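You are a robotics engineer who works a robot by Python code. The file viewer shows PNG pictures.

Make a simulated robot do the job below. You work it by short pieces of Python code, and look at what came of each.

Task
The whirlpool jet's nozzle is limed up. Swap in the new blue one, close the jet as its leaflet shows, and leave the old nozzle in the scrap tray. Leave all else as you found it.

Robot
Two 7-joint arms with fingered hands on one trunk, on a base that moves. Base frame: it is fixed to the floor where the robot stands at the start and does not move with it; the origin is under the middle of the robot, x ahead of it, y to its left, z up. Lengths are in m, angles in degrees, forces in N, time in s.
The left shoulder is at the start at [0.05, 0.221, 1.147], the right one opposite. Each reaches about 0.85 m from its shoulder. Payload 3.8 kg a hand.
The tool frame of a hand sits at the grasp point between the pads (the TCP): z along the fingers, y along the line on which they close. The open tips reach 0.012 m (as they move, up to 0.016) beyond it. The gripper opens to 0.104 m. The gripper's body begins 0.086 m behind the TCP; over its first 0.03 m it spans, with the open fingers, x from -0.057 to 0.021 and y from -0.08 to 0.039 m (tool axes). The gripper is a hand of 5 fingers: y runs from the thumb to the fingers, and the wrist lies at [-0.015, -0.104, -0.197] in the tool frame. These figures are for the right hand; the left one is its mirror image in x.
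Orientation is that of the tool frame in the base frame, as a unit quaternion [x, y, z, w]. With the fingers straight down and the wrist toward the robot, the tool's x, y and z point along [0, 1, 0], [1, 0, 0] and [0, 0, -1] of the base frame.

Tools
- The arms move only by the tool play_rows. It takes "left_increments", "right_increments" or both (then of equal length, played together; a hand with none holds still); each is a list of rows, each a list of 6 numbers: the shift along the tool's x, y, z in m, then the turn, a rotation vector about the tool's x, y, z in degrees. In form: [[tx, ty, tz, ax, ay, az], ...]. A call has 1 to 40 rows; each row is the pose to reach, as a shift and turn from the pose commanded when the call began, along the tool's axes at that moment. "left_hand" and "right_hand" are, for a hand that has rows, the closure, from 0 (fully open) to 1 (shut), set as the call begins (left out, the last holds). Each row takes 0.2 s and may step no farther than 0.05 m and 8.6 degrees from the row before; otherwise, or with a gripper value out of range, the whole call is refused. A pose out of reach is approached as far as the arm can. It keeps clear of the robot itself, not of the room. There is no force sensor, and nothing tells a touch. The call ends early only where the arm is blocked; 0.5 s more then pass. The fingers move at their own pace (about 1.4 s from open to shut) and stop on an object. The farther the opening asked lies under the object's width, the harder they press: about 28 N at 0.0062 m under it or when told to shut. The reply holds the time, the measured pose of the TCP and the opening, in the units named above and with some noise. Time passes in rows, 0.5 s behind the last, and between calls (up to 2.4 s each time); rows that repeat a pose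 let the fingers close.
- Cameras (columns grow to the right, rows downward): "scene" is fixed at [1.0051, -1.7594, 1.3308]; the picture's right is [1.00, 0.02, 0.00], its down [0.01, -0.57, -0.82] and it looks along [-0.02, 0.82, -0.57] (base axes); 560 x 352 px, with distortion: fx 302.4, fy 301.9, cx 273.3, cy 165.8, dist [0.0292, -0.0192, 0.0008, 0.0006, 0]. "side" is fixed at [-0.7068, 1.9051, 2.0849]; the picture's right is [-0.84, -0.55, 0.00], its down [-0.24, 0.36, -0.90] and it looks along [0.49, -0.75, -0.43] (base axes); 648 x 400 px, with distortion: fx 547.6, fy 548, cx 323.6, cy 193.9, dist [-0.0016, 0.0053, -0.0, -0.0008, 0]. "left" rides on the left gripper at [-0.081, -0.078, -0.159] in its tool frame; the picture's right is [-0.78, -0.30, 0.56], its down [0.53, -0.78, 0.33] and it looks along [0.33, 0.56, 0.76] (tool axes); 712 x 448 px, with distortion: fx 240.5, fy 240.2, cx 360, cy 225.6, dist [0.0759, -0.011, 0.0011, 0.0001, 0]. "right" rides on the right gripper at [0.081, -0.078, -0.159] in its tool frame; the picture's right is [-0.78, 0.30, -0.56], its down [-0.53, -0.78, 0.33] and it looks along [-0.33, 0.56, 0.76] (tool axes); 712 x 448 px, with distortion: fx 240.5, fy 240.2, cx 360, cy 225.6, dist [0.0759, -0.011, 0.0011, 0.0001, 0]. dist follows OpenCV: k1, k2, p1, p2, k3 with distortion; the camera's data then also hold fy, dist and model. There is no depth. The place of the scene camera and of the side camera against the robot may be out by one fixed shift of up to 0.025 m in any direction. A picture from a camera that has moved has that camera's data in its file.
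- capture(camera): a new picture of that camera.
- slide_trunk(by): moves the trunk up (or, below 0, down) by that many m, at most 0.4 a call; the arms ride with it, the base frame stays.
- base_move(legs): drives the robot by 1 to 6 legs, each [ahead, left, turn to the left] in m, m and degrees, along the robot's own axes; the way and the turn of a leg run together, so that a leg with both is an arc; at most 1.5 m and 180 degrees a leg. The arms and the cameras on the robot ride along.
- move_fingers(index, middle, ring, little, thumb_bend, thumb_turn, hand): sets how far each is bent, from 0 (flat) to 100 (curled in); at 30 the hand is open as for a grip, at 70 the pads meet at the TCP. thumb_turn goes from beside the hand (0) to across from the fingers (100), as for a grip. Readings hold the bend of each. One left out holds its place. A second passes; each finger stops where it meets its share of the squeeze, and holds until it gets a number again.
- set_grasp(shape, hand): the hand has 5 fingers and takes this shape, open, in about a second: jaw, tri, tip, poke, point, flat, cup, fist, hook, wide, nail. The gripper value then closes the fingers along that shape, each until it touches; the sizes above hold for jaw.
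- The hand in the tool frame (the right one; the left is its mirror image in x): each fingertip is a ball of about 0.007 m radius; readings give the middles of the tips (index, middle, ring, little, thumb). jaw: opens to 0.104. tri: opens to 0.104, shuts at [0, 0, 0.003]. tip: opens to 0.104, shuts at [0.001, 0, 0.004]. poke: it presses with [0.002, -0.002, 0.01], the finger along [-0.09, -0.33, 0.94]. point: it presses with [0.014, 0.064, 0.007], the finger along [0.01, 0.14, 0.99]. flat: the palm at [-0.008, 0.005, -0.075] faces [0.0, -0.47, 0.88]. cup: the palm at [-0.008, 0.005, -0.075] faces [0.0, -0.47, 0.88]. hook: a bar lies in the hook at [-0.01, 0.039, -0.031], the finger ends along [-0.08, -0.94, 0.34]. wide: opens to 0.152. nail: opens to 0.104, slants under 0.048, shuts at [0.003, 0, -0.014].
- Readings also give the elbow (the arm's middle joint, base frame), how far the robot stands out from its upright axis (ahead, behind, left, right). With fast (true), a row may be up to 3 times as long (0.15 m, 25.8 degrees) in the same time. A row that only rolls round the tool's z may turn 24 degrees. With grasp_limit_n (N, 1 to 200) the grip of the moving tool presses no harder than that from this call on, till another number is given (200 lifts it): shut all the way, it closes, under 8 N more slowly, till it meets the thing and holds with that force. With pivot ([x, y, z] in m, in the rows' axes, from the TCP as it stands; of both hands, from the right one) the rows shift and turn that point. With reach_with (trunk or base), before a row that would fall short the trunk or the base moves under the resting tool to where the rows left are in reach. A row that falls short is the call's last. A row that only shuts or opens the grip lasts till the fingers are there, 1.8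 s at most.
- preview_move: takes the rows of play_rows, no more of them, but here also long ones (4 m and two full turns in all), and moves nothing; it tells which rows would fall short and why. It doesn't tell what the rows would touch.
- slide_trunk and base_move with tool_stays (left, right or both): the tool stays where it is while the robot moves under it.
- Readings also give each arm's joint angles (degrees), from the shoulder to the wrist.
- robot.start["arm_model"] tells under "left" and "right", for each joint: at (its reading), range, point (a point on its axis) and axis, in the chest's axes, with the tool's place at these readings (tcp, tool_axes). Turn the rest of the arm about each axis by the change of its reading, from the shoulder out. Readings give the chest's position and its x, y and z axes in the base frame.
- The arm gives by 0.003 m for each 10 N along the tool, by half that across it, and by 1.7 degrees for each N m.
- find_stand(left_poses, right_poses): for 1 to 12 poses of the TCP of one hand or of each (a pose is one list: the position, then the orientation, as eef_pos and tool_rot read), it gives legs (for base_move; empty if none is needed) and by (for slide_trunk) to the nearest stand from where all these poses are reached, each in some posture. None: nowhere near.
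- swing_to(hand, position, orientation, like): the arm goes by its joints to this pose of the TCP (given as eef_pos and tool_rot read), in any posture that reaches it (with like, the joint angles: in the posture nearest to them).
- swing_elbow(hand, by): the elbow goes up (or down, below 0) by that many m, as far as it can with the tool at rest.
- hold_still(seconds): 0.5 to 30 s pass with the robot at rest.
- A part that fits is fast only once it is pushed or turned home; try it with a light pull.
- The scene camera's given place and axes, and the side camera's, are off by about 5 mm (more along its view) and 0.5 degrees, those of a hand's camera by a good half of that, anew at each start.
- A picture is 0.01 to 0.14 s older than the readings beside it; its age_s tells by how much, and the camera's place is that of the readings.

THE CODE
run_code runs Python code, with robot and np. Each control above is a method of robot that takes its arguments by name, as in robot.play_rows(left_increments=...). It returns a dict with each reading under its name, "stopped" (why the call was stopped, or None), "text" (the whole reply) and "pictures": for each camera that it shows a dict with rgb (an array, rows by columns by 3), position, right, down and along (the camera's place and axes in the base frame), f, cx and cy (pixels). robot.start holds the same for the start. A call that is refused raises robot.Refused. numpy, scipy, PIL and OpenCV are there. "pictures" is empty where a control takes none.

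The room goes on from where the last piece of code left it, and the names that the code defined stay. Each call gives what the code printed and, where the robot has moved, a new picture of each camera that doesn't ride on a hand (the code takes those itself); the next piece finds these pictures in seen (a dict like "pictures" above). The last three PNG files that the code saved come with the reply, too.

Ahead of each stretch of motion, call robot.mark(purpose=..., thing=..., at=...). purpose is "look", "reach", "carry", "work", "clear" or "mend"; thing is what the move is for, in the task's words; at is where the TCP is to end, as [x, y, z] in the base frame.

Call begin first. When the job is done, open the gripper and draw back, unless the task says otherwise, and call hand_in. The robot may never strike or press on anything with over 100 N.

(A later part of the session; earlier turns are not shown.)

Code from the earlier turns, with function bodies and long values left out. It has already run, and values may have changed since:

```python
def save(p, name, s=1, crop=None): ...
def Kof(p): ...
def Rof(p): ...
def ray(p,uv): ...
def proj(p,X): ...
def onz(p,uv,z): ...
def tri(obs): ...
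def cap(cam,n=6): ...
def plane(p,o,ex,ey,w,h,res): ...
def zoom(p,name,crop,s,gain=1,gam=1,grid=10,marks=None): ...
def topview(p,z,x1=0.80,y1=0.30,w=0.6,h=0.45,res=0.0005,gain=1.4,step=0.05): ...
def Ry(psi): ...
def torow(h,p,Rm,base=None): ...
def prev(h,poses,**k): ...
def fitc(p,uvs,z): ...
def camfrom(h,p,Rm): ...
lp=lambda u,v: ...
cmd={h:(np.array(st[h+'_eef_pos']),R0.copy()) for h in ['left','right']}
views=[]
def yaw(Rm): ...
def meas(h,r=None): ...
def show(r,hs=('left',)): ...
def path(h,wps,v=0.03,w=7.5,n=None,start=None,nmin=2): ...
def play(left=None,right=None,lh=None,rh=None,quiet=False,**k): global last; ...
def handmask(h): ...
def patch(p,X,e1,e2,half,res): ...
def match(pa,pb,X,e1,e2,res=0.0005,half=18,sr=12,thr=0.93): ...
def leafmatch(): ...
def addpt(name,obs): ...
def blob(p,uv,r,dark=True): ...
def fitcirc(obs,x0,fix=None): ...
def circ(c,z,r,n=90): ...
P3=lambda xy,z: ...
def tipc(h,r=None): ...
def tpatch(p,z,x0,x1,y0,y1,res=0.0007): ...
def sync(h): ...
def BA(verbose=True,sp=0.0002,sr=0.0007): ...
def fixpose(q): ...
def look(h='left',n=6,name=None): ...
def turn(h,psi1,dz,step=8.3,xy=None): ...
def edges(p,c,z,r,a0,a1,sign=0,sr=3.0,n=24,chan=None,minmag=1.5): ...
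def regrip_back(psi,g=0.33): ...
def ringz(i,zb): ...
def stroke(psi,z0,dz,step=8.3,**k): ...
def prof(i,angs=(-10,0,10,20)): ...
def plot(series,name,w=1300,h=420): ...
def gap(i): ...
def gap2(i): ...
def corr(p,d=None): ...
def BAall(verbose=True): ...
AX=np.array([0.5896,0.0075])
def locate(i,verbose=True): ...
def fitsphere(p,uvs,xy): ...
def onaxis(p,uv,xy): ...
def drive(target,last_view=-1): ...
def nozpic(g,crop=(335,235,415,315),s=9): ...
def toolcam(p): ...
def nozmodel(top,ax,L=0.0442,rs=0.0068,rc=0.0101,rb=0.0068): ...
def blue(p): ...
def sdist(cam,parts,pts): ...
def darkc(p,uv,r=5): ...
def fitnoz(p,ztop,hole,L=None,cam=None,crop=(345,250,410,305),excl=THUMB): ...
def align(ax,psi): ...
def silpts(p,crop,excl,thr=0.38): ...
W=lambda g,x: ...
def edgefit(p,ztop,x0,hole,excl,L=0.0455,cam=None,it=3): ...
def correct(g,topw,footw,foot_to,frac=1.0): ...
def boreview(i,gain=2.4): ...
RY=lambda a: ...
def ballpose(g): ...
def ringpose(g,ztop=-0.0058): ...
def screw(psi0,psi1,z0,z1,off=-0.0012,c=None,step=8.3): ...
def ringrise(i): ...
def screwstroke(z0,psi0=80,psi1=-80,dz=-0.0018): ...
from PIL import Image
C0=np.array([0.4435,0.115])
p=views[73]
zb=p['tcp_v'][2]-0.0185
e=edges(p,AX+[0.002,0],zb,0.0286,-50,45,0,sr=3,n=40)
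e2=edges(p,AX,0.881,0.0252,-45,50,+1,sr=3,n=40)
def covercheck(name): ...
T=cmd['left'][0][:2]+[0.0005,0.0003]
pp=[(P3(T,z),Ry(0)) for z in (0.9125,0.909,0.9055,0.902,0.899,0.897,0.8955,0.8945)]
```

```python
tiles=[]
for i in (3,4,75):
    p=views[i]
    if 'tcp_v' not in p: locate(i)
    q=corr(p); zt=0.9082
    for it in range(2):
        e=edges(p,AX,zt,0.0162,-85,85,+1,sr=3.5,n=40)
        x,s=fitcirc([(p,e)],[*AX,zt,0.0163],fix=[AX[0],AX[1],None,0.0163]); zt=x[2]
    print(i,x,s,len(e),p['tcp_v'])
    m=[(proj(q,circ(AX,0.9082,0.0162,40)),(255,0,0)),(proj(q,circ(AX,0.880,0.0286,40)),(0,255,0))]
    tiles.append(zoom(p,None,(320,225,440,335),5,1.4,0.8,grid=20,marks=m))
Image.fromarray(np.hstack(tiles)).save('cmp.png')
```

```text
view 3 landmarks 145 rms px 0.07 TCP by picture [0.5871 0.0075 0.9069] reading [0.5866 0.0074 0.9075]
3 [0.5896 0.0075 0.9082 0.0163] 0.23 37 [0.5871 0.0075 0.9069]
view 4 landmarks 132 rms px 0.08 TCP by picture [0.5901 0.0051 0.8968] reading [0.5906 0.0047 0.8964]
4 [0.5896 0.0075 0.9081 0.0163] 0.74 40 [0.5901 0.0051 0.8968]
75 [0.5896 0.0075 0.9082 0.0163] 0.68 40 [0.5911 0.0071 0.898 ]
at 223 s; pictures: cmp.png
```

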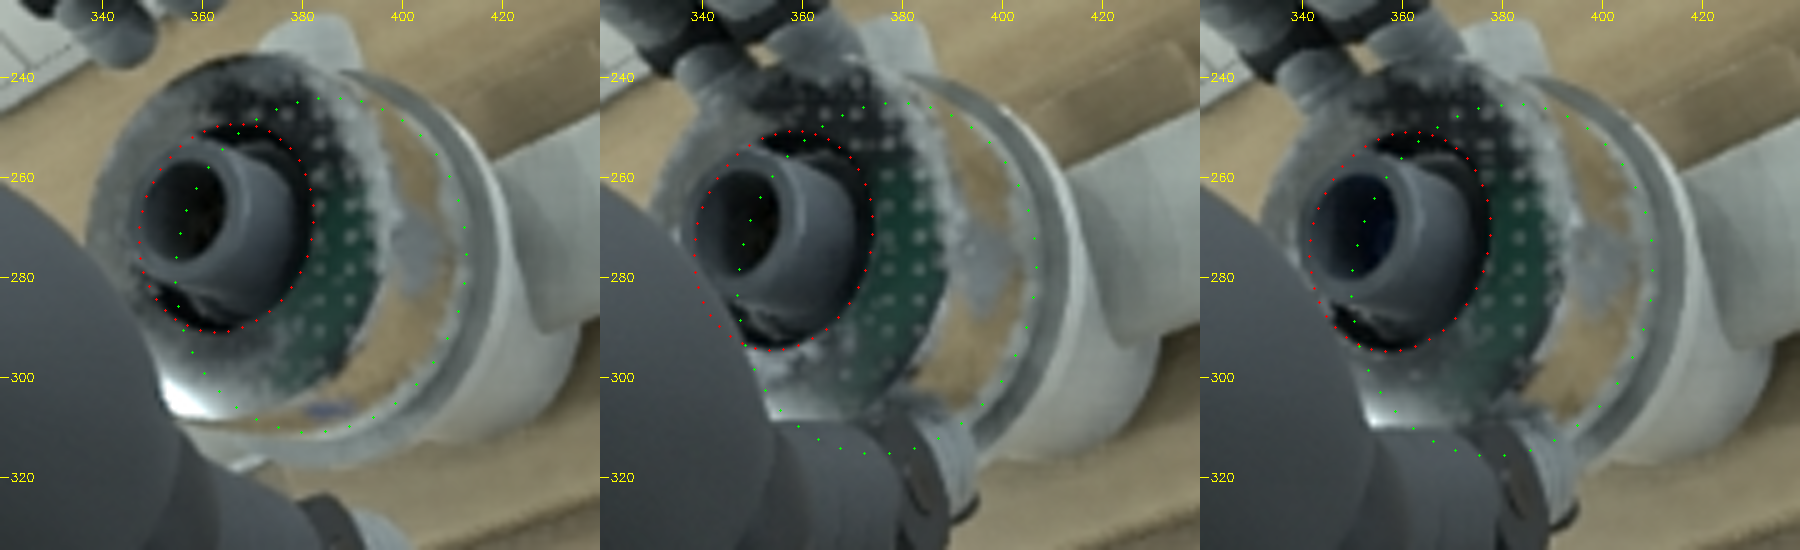

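```python
T=cmd['left'][0][:2]
r=play(left=[(P3(T,z),Ry(0)) for z in (0.8925,0.8912,0.8912)])
covercheck('cover pressed')
robot.mark(purpose="work",thing="light pull on the chrome cover",at=[0.5912,0.0073,0.899])
r=play(left=[(P3(T,z),Ry(0)) for z in (0.894,0.8975,0.899)])
covercheck('cover pulled')
```

```text
t 223.5 stopped None chest [0.0101, -0.0004, 1.1511]
left [0.59   0.0068 0.8974] yaw -0.1 err mm [ 1.  -2.1  6.2] rot err [ 0.   -0.49 -0.08] open 0.0451 bend [51.0, 52.0, 100.0, 100.0, 55.0, 100.0]
   joints [102.2, 22.6, -103.2, 90.1, 56.4, -66.5, 78.3] elbow [0.3321, 0.3049, 1.1589]
   tips [[-0.0086, 0.0311, 0.0046], [0.0093, 0.0317, 0.0046], [0.0251, -0.0041, -0.066], [0.0369, -0.0061, -0.0711], [-0.0001, -0.035, 0.0018]]
view 76
view 76 landmarks 133 rms px 0.09 TCP by picture [0.5911 0.0071 0.8975] reading [0.59   0.0068 0.8974]
cover top if on the axis [0.5896 0.0075 0.9082 0.0163] 0.46 37  by TCP 0.9073374845247919
t 224.4 stopped None chest [0.0129, -0.0015, 1.1508]
left [0.5896 0.0068 0.8982] yaw -0.2 err mm [ 0.6 -2.1 -0.8] rot err [ 0.16 -0.16 -0.16] open 0.0451 bend [51.0, 51.0, 100.0, 100.0, 55.0, 100.0]
   joints [102.3, 22.7, -103.0, 90.4, 56.6, -66.9, 78.1] elbow [0.331, 0.3071, 1.16]
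   tips [[-0.0095, 0.0316, 0.0039], [0.0095, 0.0322, 0.0038], [0.0251, -0.0041, -0.066], [0.0369, -0.0061, -0.0711], [-0.0001, -0.035, 0.0018]]
view 77
view 77 landmarks 133 rms px 0.09 TCP by picture [0.5907 0.0071 0.8985] reading [0.5896 0.0068 0.8982]
cover top if on the axis [0.5896 0.0075 0.9082 0.0163] 0.6 38  by TCP 0.9082936069928307
at 224 s; pictures: scene, side, now.png
```

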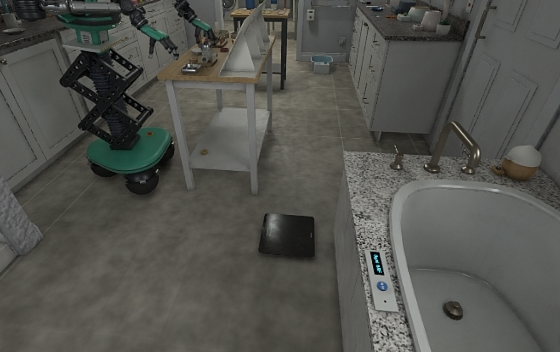

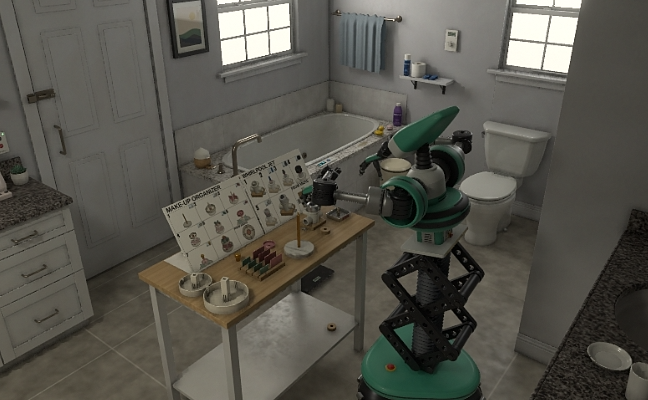

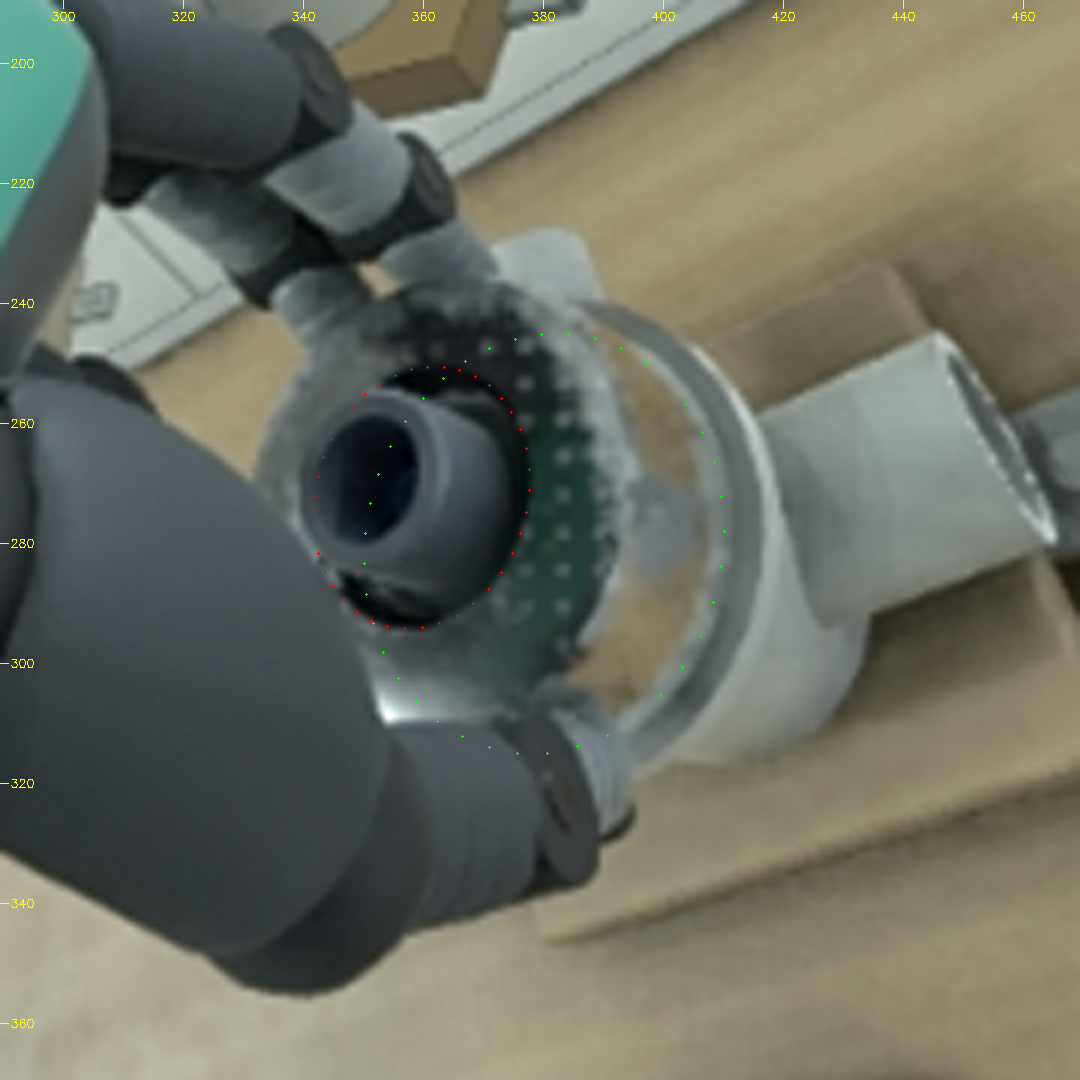

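```python
T=cmd['left'][0][:2]
rel=[(P3(T,0.898),Ry(0))]*3
pp=path('left',[(P3(T,0.935),0),(np.array([0.565,0.018,0.975]),0),(np.array([0.48,0.05,1.0]),0)],start=rel[-1])
print(prev('left',rel+pp))
robot.mark(purpose="clear",thing="the closed jet",at=[0.48,0.05,1.0])
r=play(left=rel+pp,lh=0.0)
p=look('left',6,'final'); i=len(views)-1; locate(i)
q=corr(p); zt=0.9082
for it in range(2):
    e=edges(p,AX,zt,0.0162,-85,85,+1,sr=2.5,n=40)
    x,s=fitcirc([(p,e)],[*AX,zt,0.0163],fix=[AX[0],AX[1],None,0.0163]); zt=x[2]
print(x,s,len(e))
zoom(p,'now.png',(0,0,712,448),2,1.3,0.85,grid=0)
uv=proj(q,P3(AX,0.88)[None])[0].astype(int)
zoom(p,'jet.png',(uv[0]-70,max(0,uv[1]-70),uv[0]+170,uv[1]+70),6,1.4,0.8,grid=0);
```

```text
every row is in reach
left fingertips at the last pose, as now bent (base frame): [[0.513, 0.04, 0.996], [0.513, 0.058, 0.996], [0.477, 0.074, 1.066], [0.475, 0.086, 1.071], [0.446, 0.049, 0.997]]
t 227.1 stopped None chest [0.0099, 0.0, 1.1559]
left [0.4805 0.0496 0.9994] yaw -0.1 err mm [ 0.5 -0.4 -0.6] rot err [-0.08 -0.4  -0.08] open 0.1037 bend [30.0, 30.0, 95.0, 96.0, 30.0, 97.0]
   joints [112.1, 39.1, -96.1, 119.5, 64.0, -81.4, 83.4] elbow [0.286, 0.3843, 1.2081]
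   tips [[-0.0088, 0.0588, 0.0034], [0.0088, 0.0597, 0.0037], [0.0253, -0.0068, -0.0562], [0.0358, -0.0086, -0.0609], [0.0005, -0.0601, 0.002]]
view 78
view 78 landmarks 167 rms px 0.07 TCP by picture [0.4811 0.0495 0.9997] reading [0.4805 0.0496 0.9994]
[0.5896 0.0075 0.9084 0.0163] 0.15 40
at 227 s; pictures: scene, side, now.png, jet.png
```

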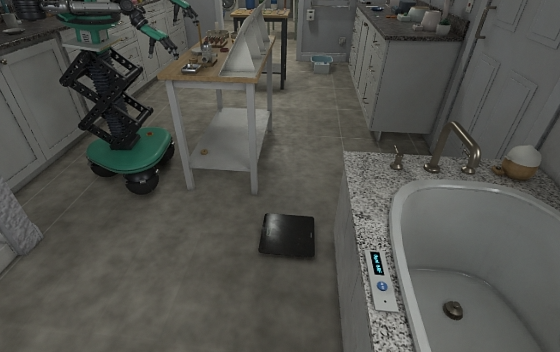

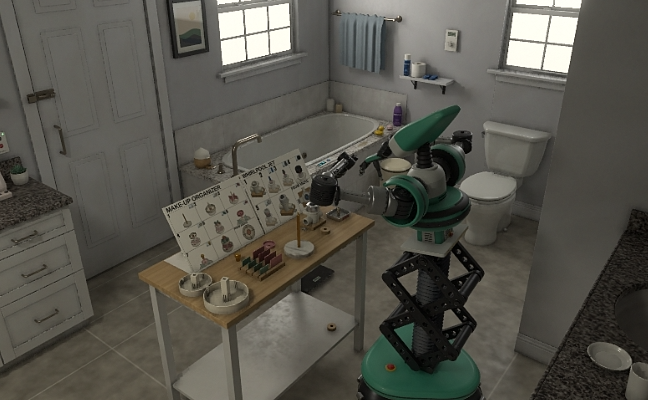

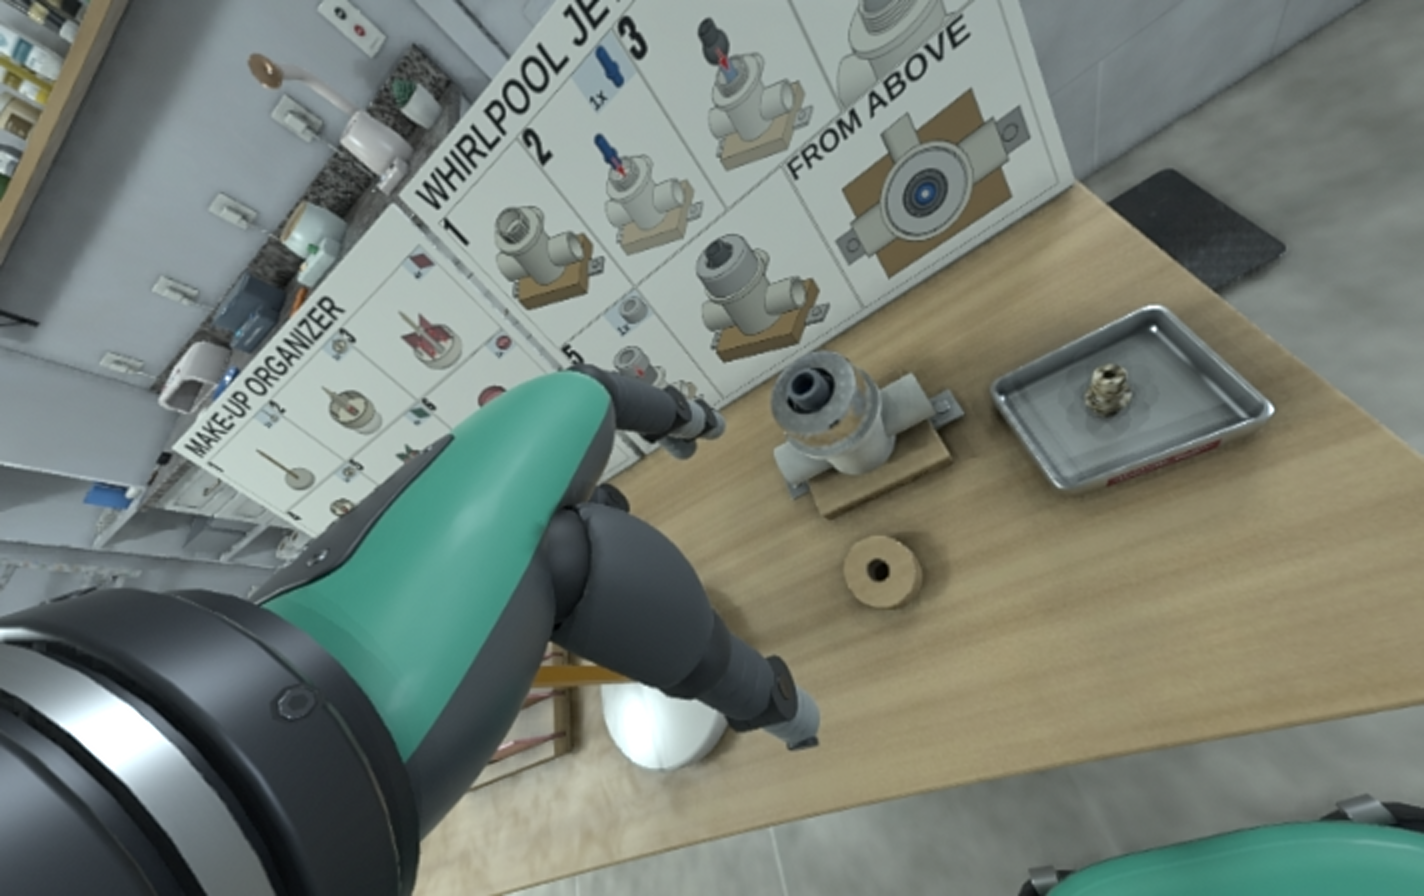

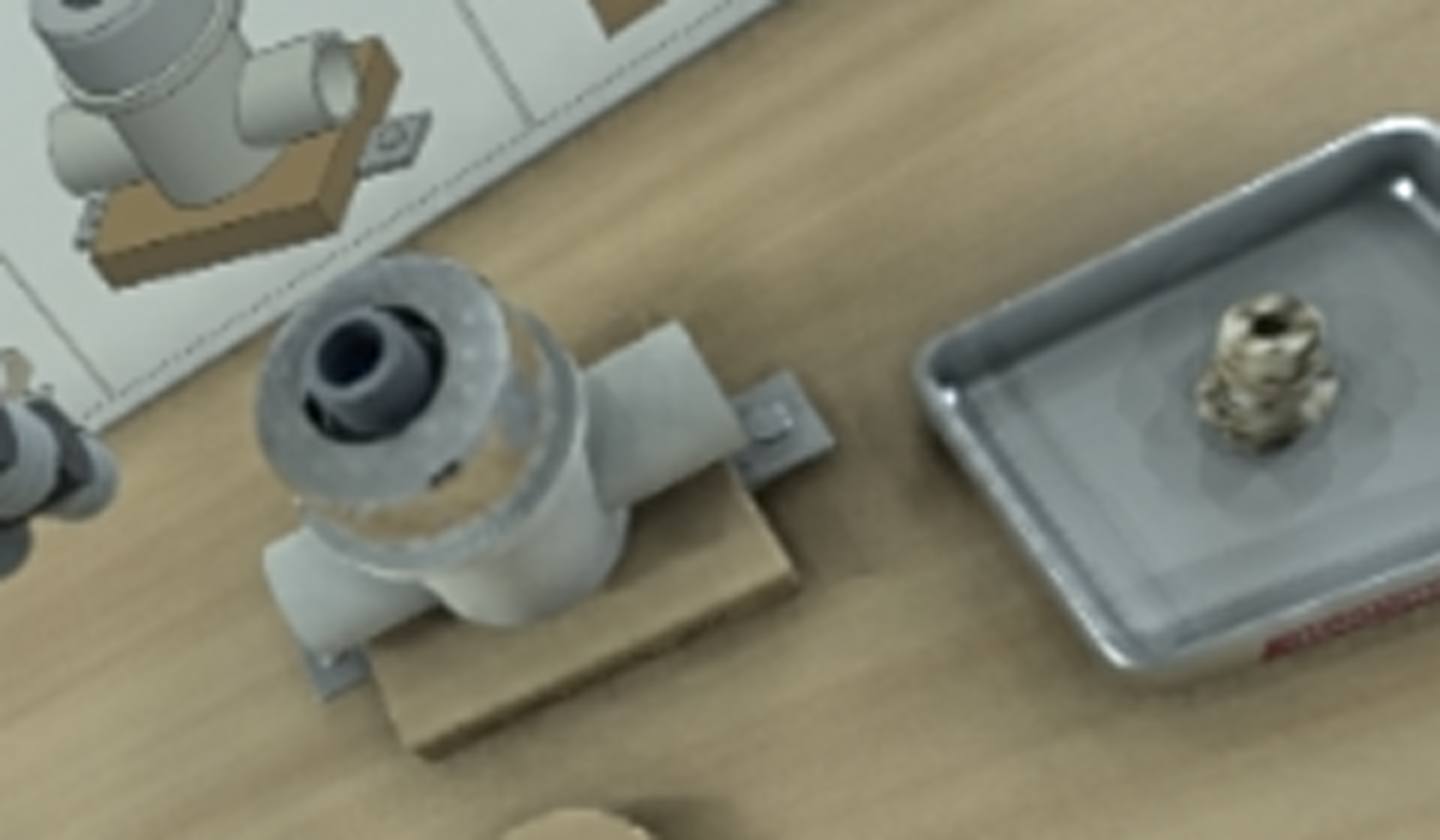

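```python
a=robot.start['pictures']['side']['rgb']; b=seen['side']['rgb']
c=robot.start['pictures']['scene']['rgb']; d=seen['scene']['rgb']
top=np.array(Image.fromarray(np.hstack([a[140:340,130:390],b[140:340,130:390]])).resize((1560,600),Image.LANCZOS))
bot=np.array(Image.fromarray(np.hstack([c[0:100,150:280],d[0:100,150:280]])).resize((1560,600),Image.LANCZOS))
Image.fromarray(np.vstack([top,bot])).save('cmp.png')
```

```text
at 227 s; pictures: cmp.png
```

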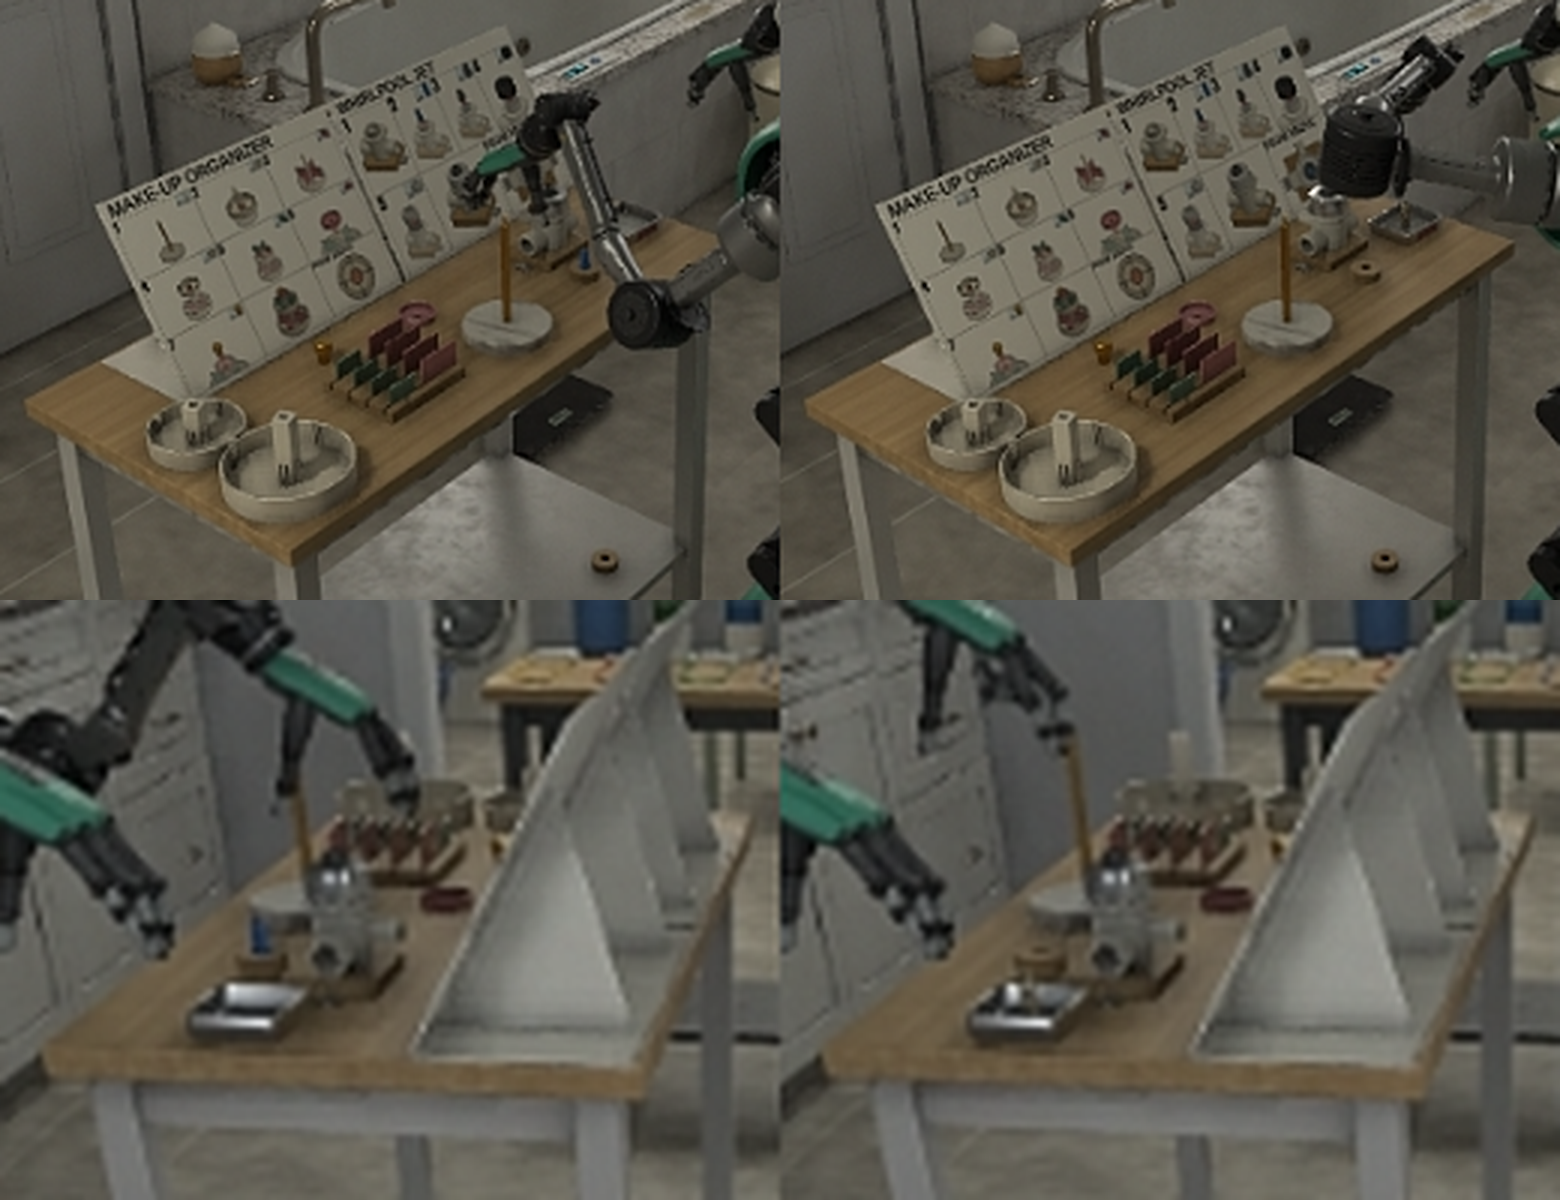

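Request:
hand_in()

```text
Handed in.
```

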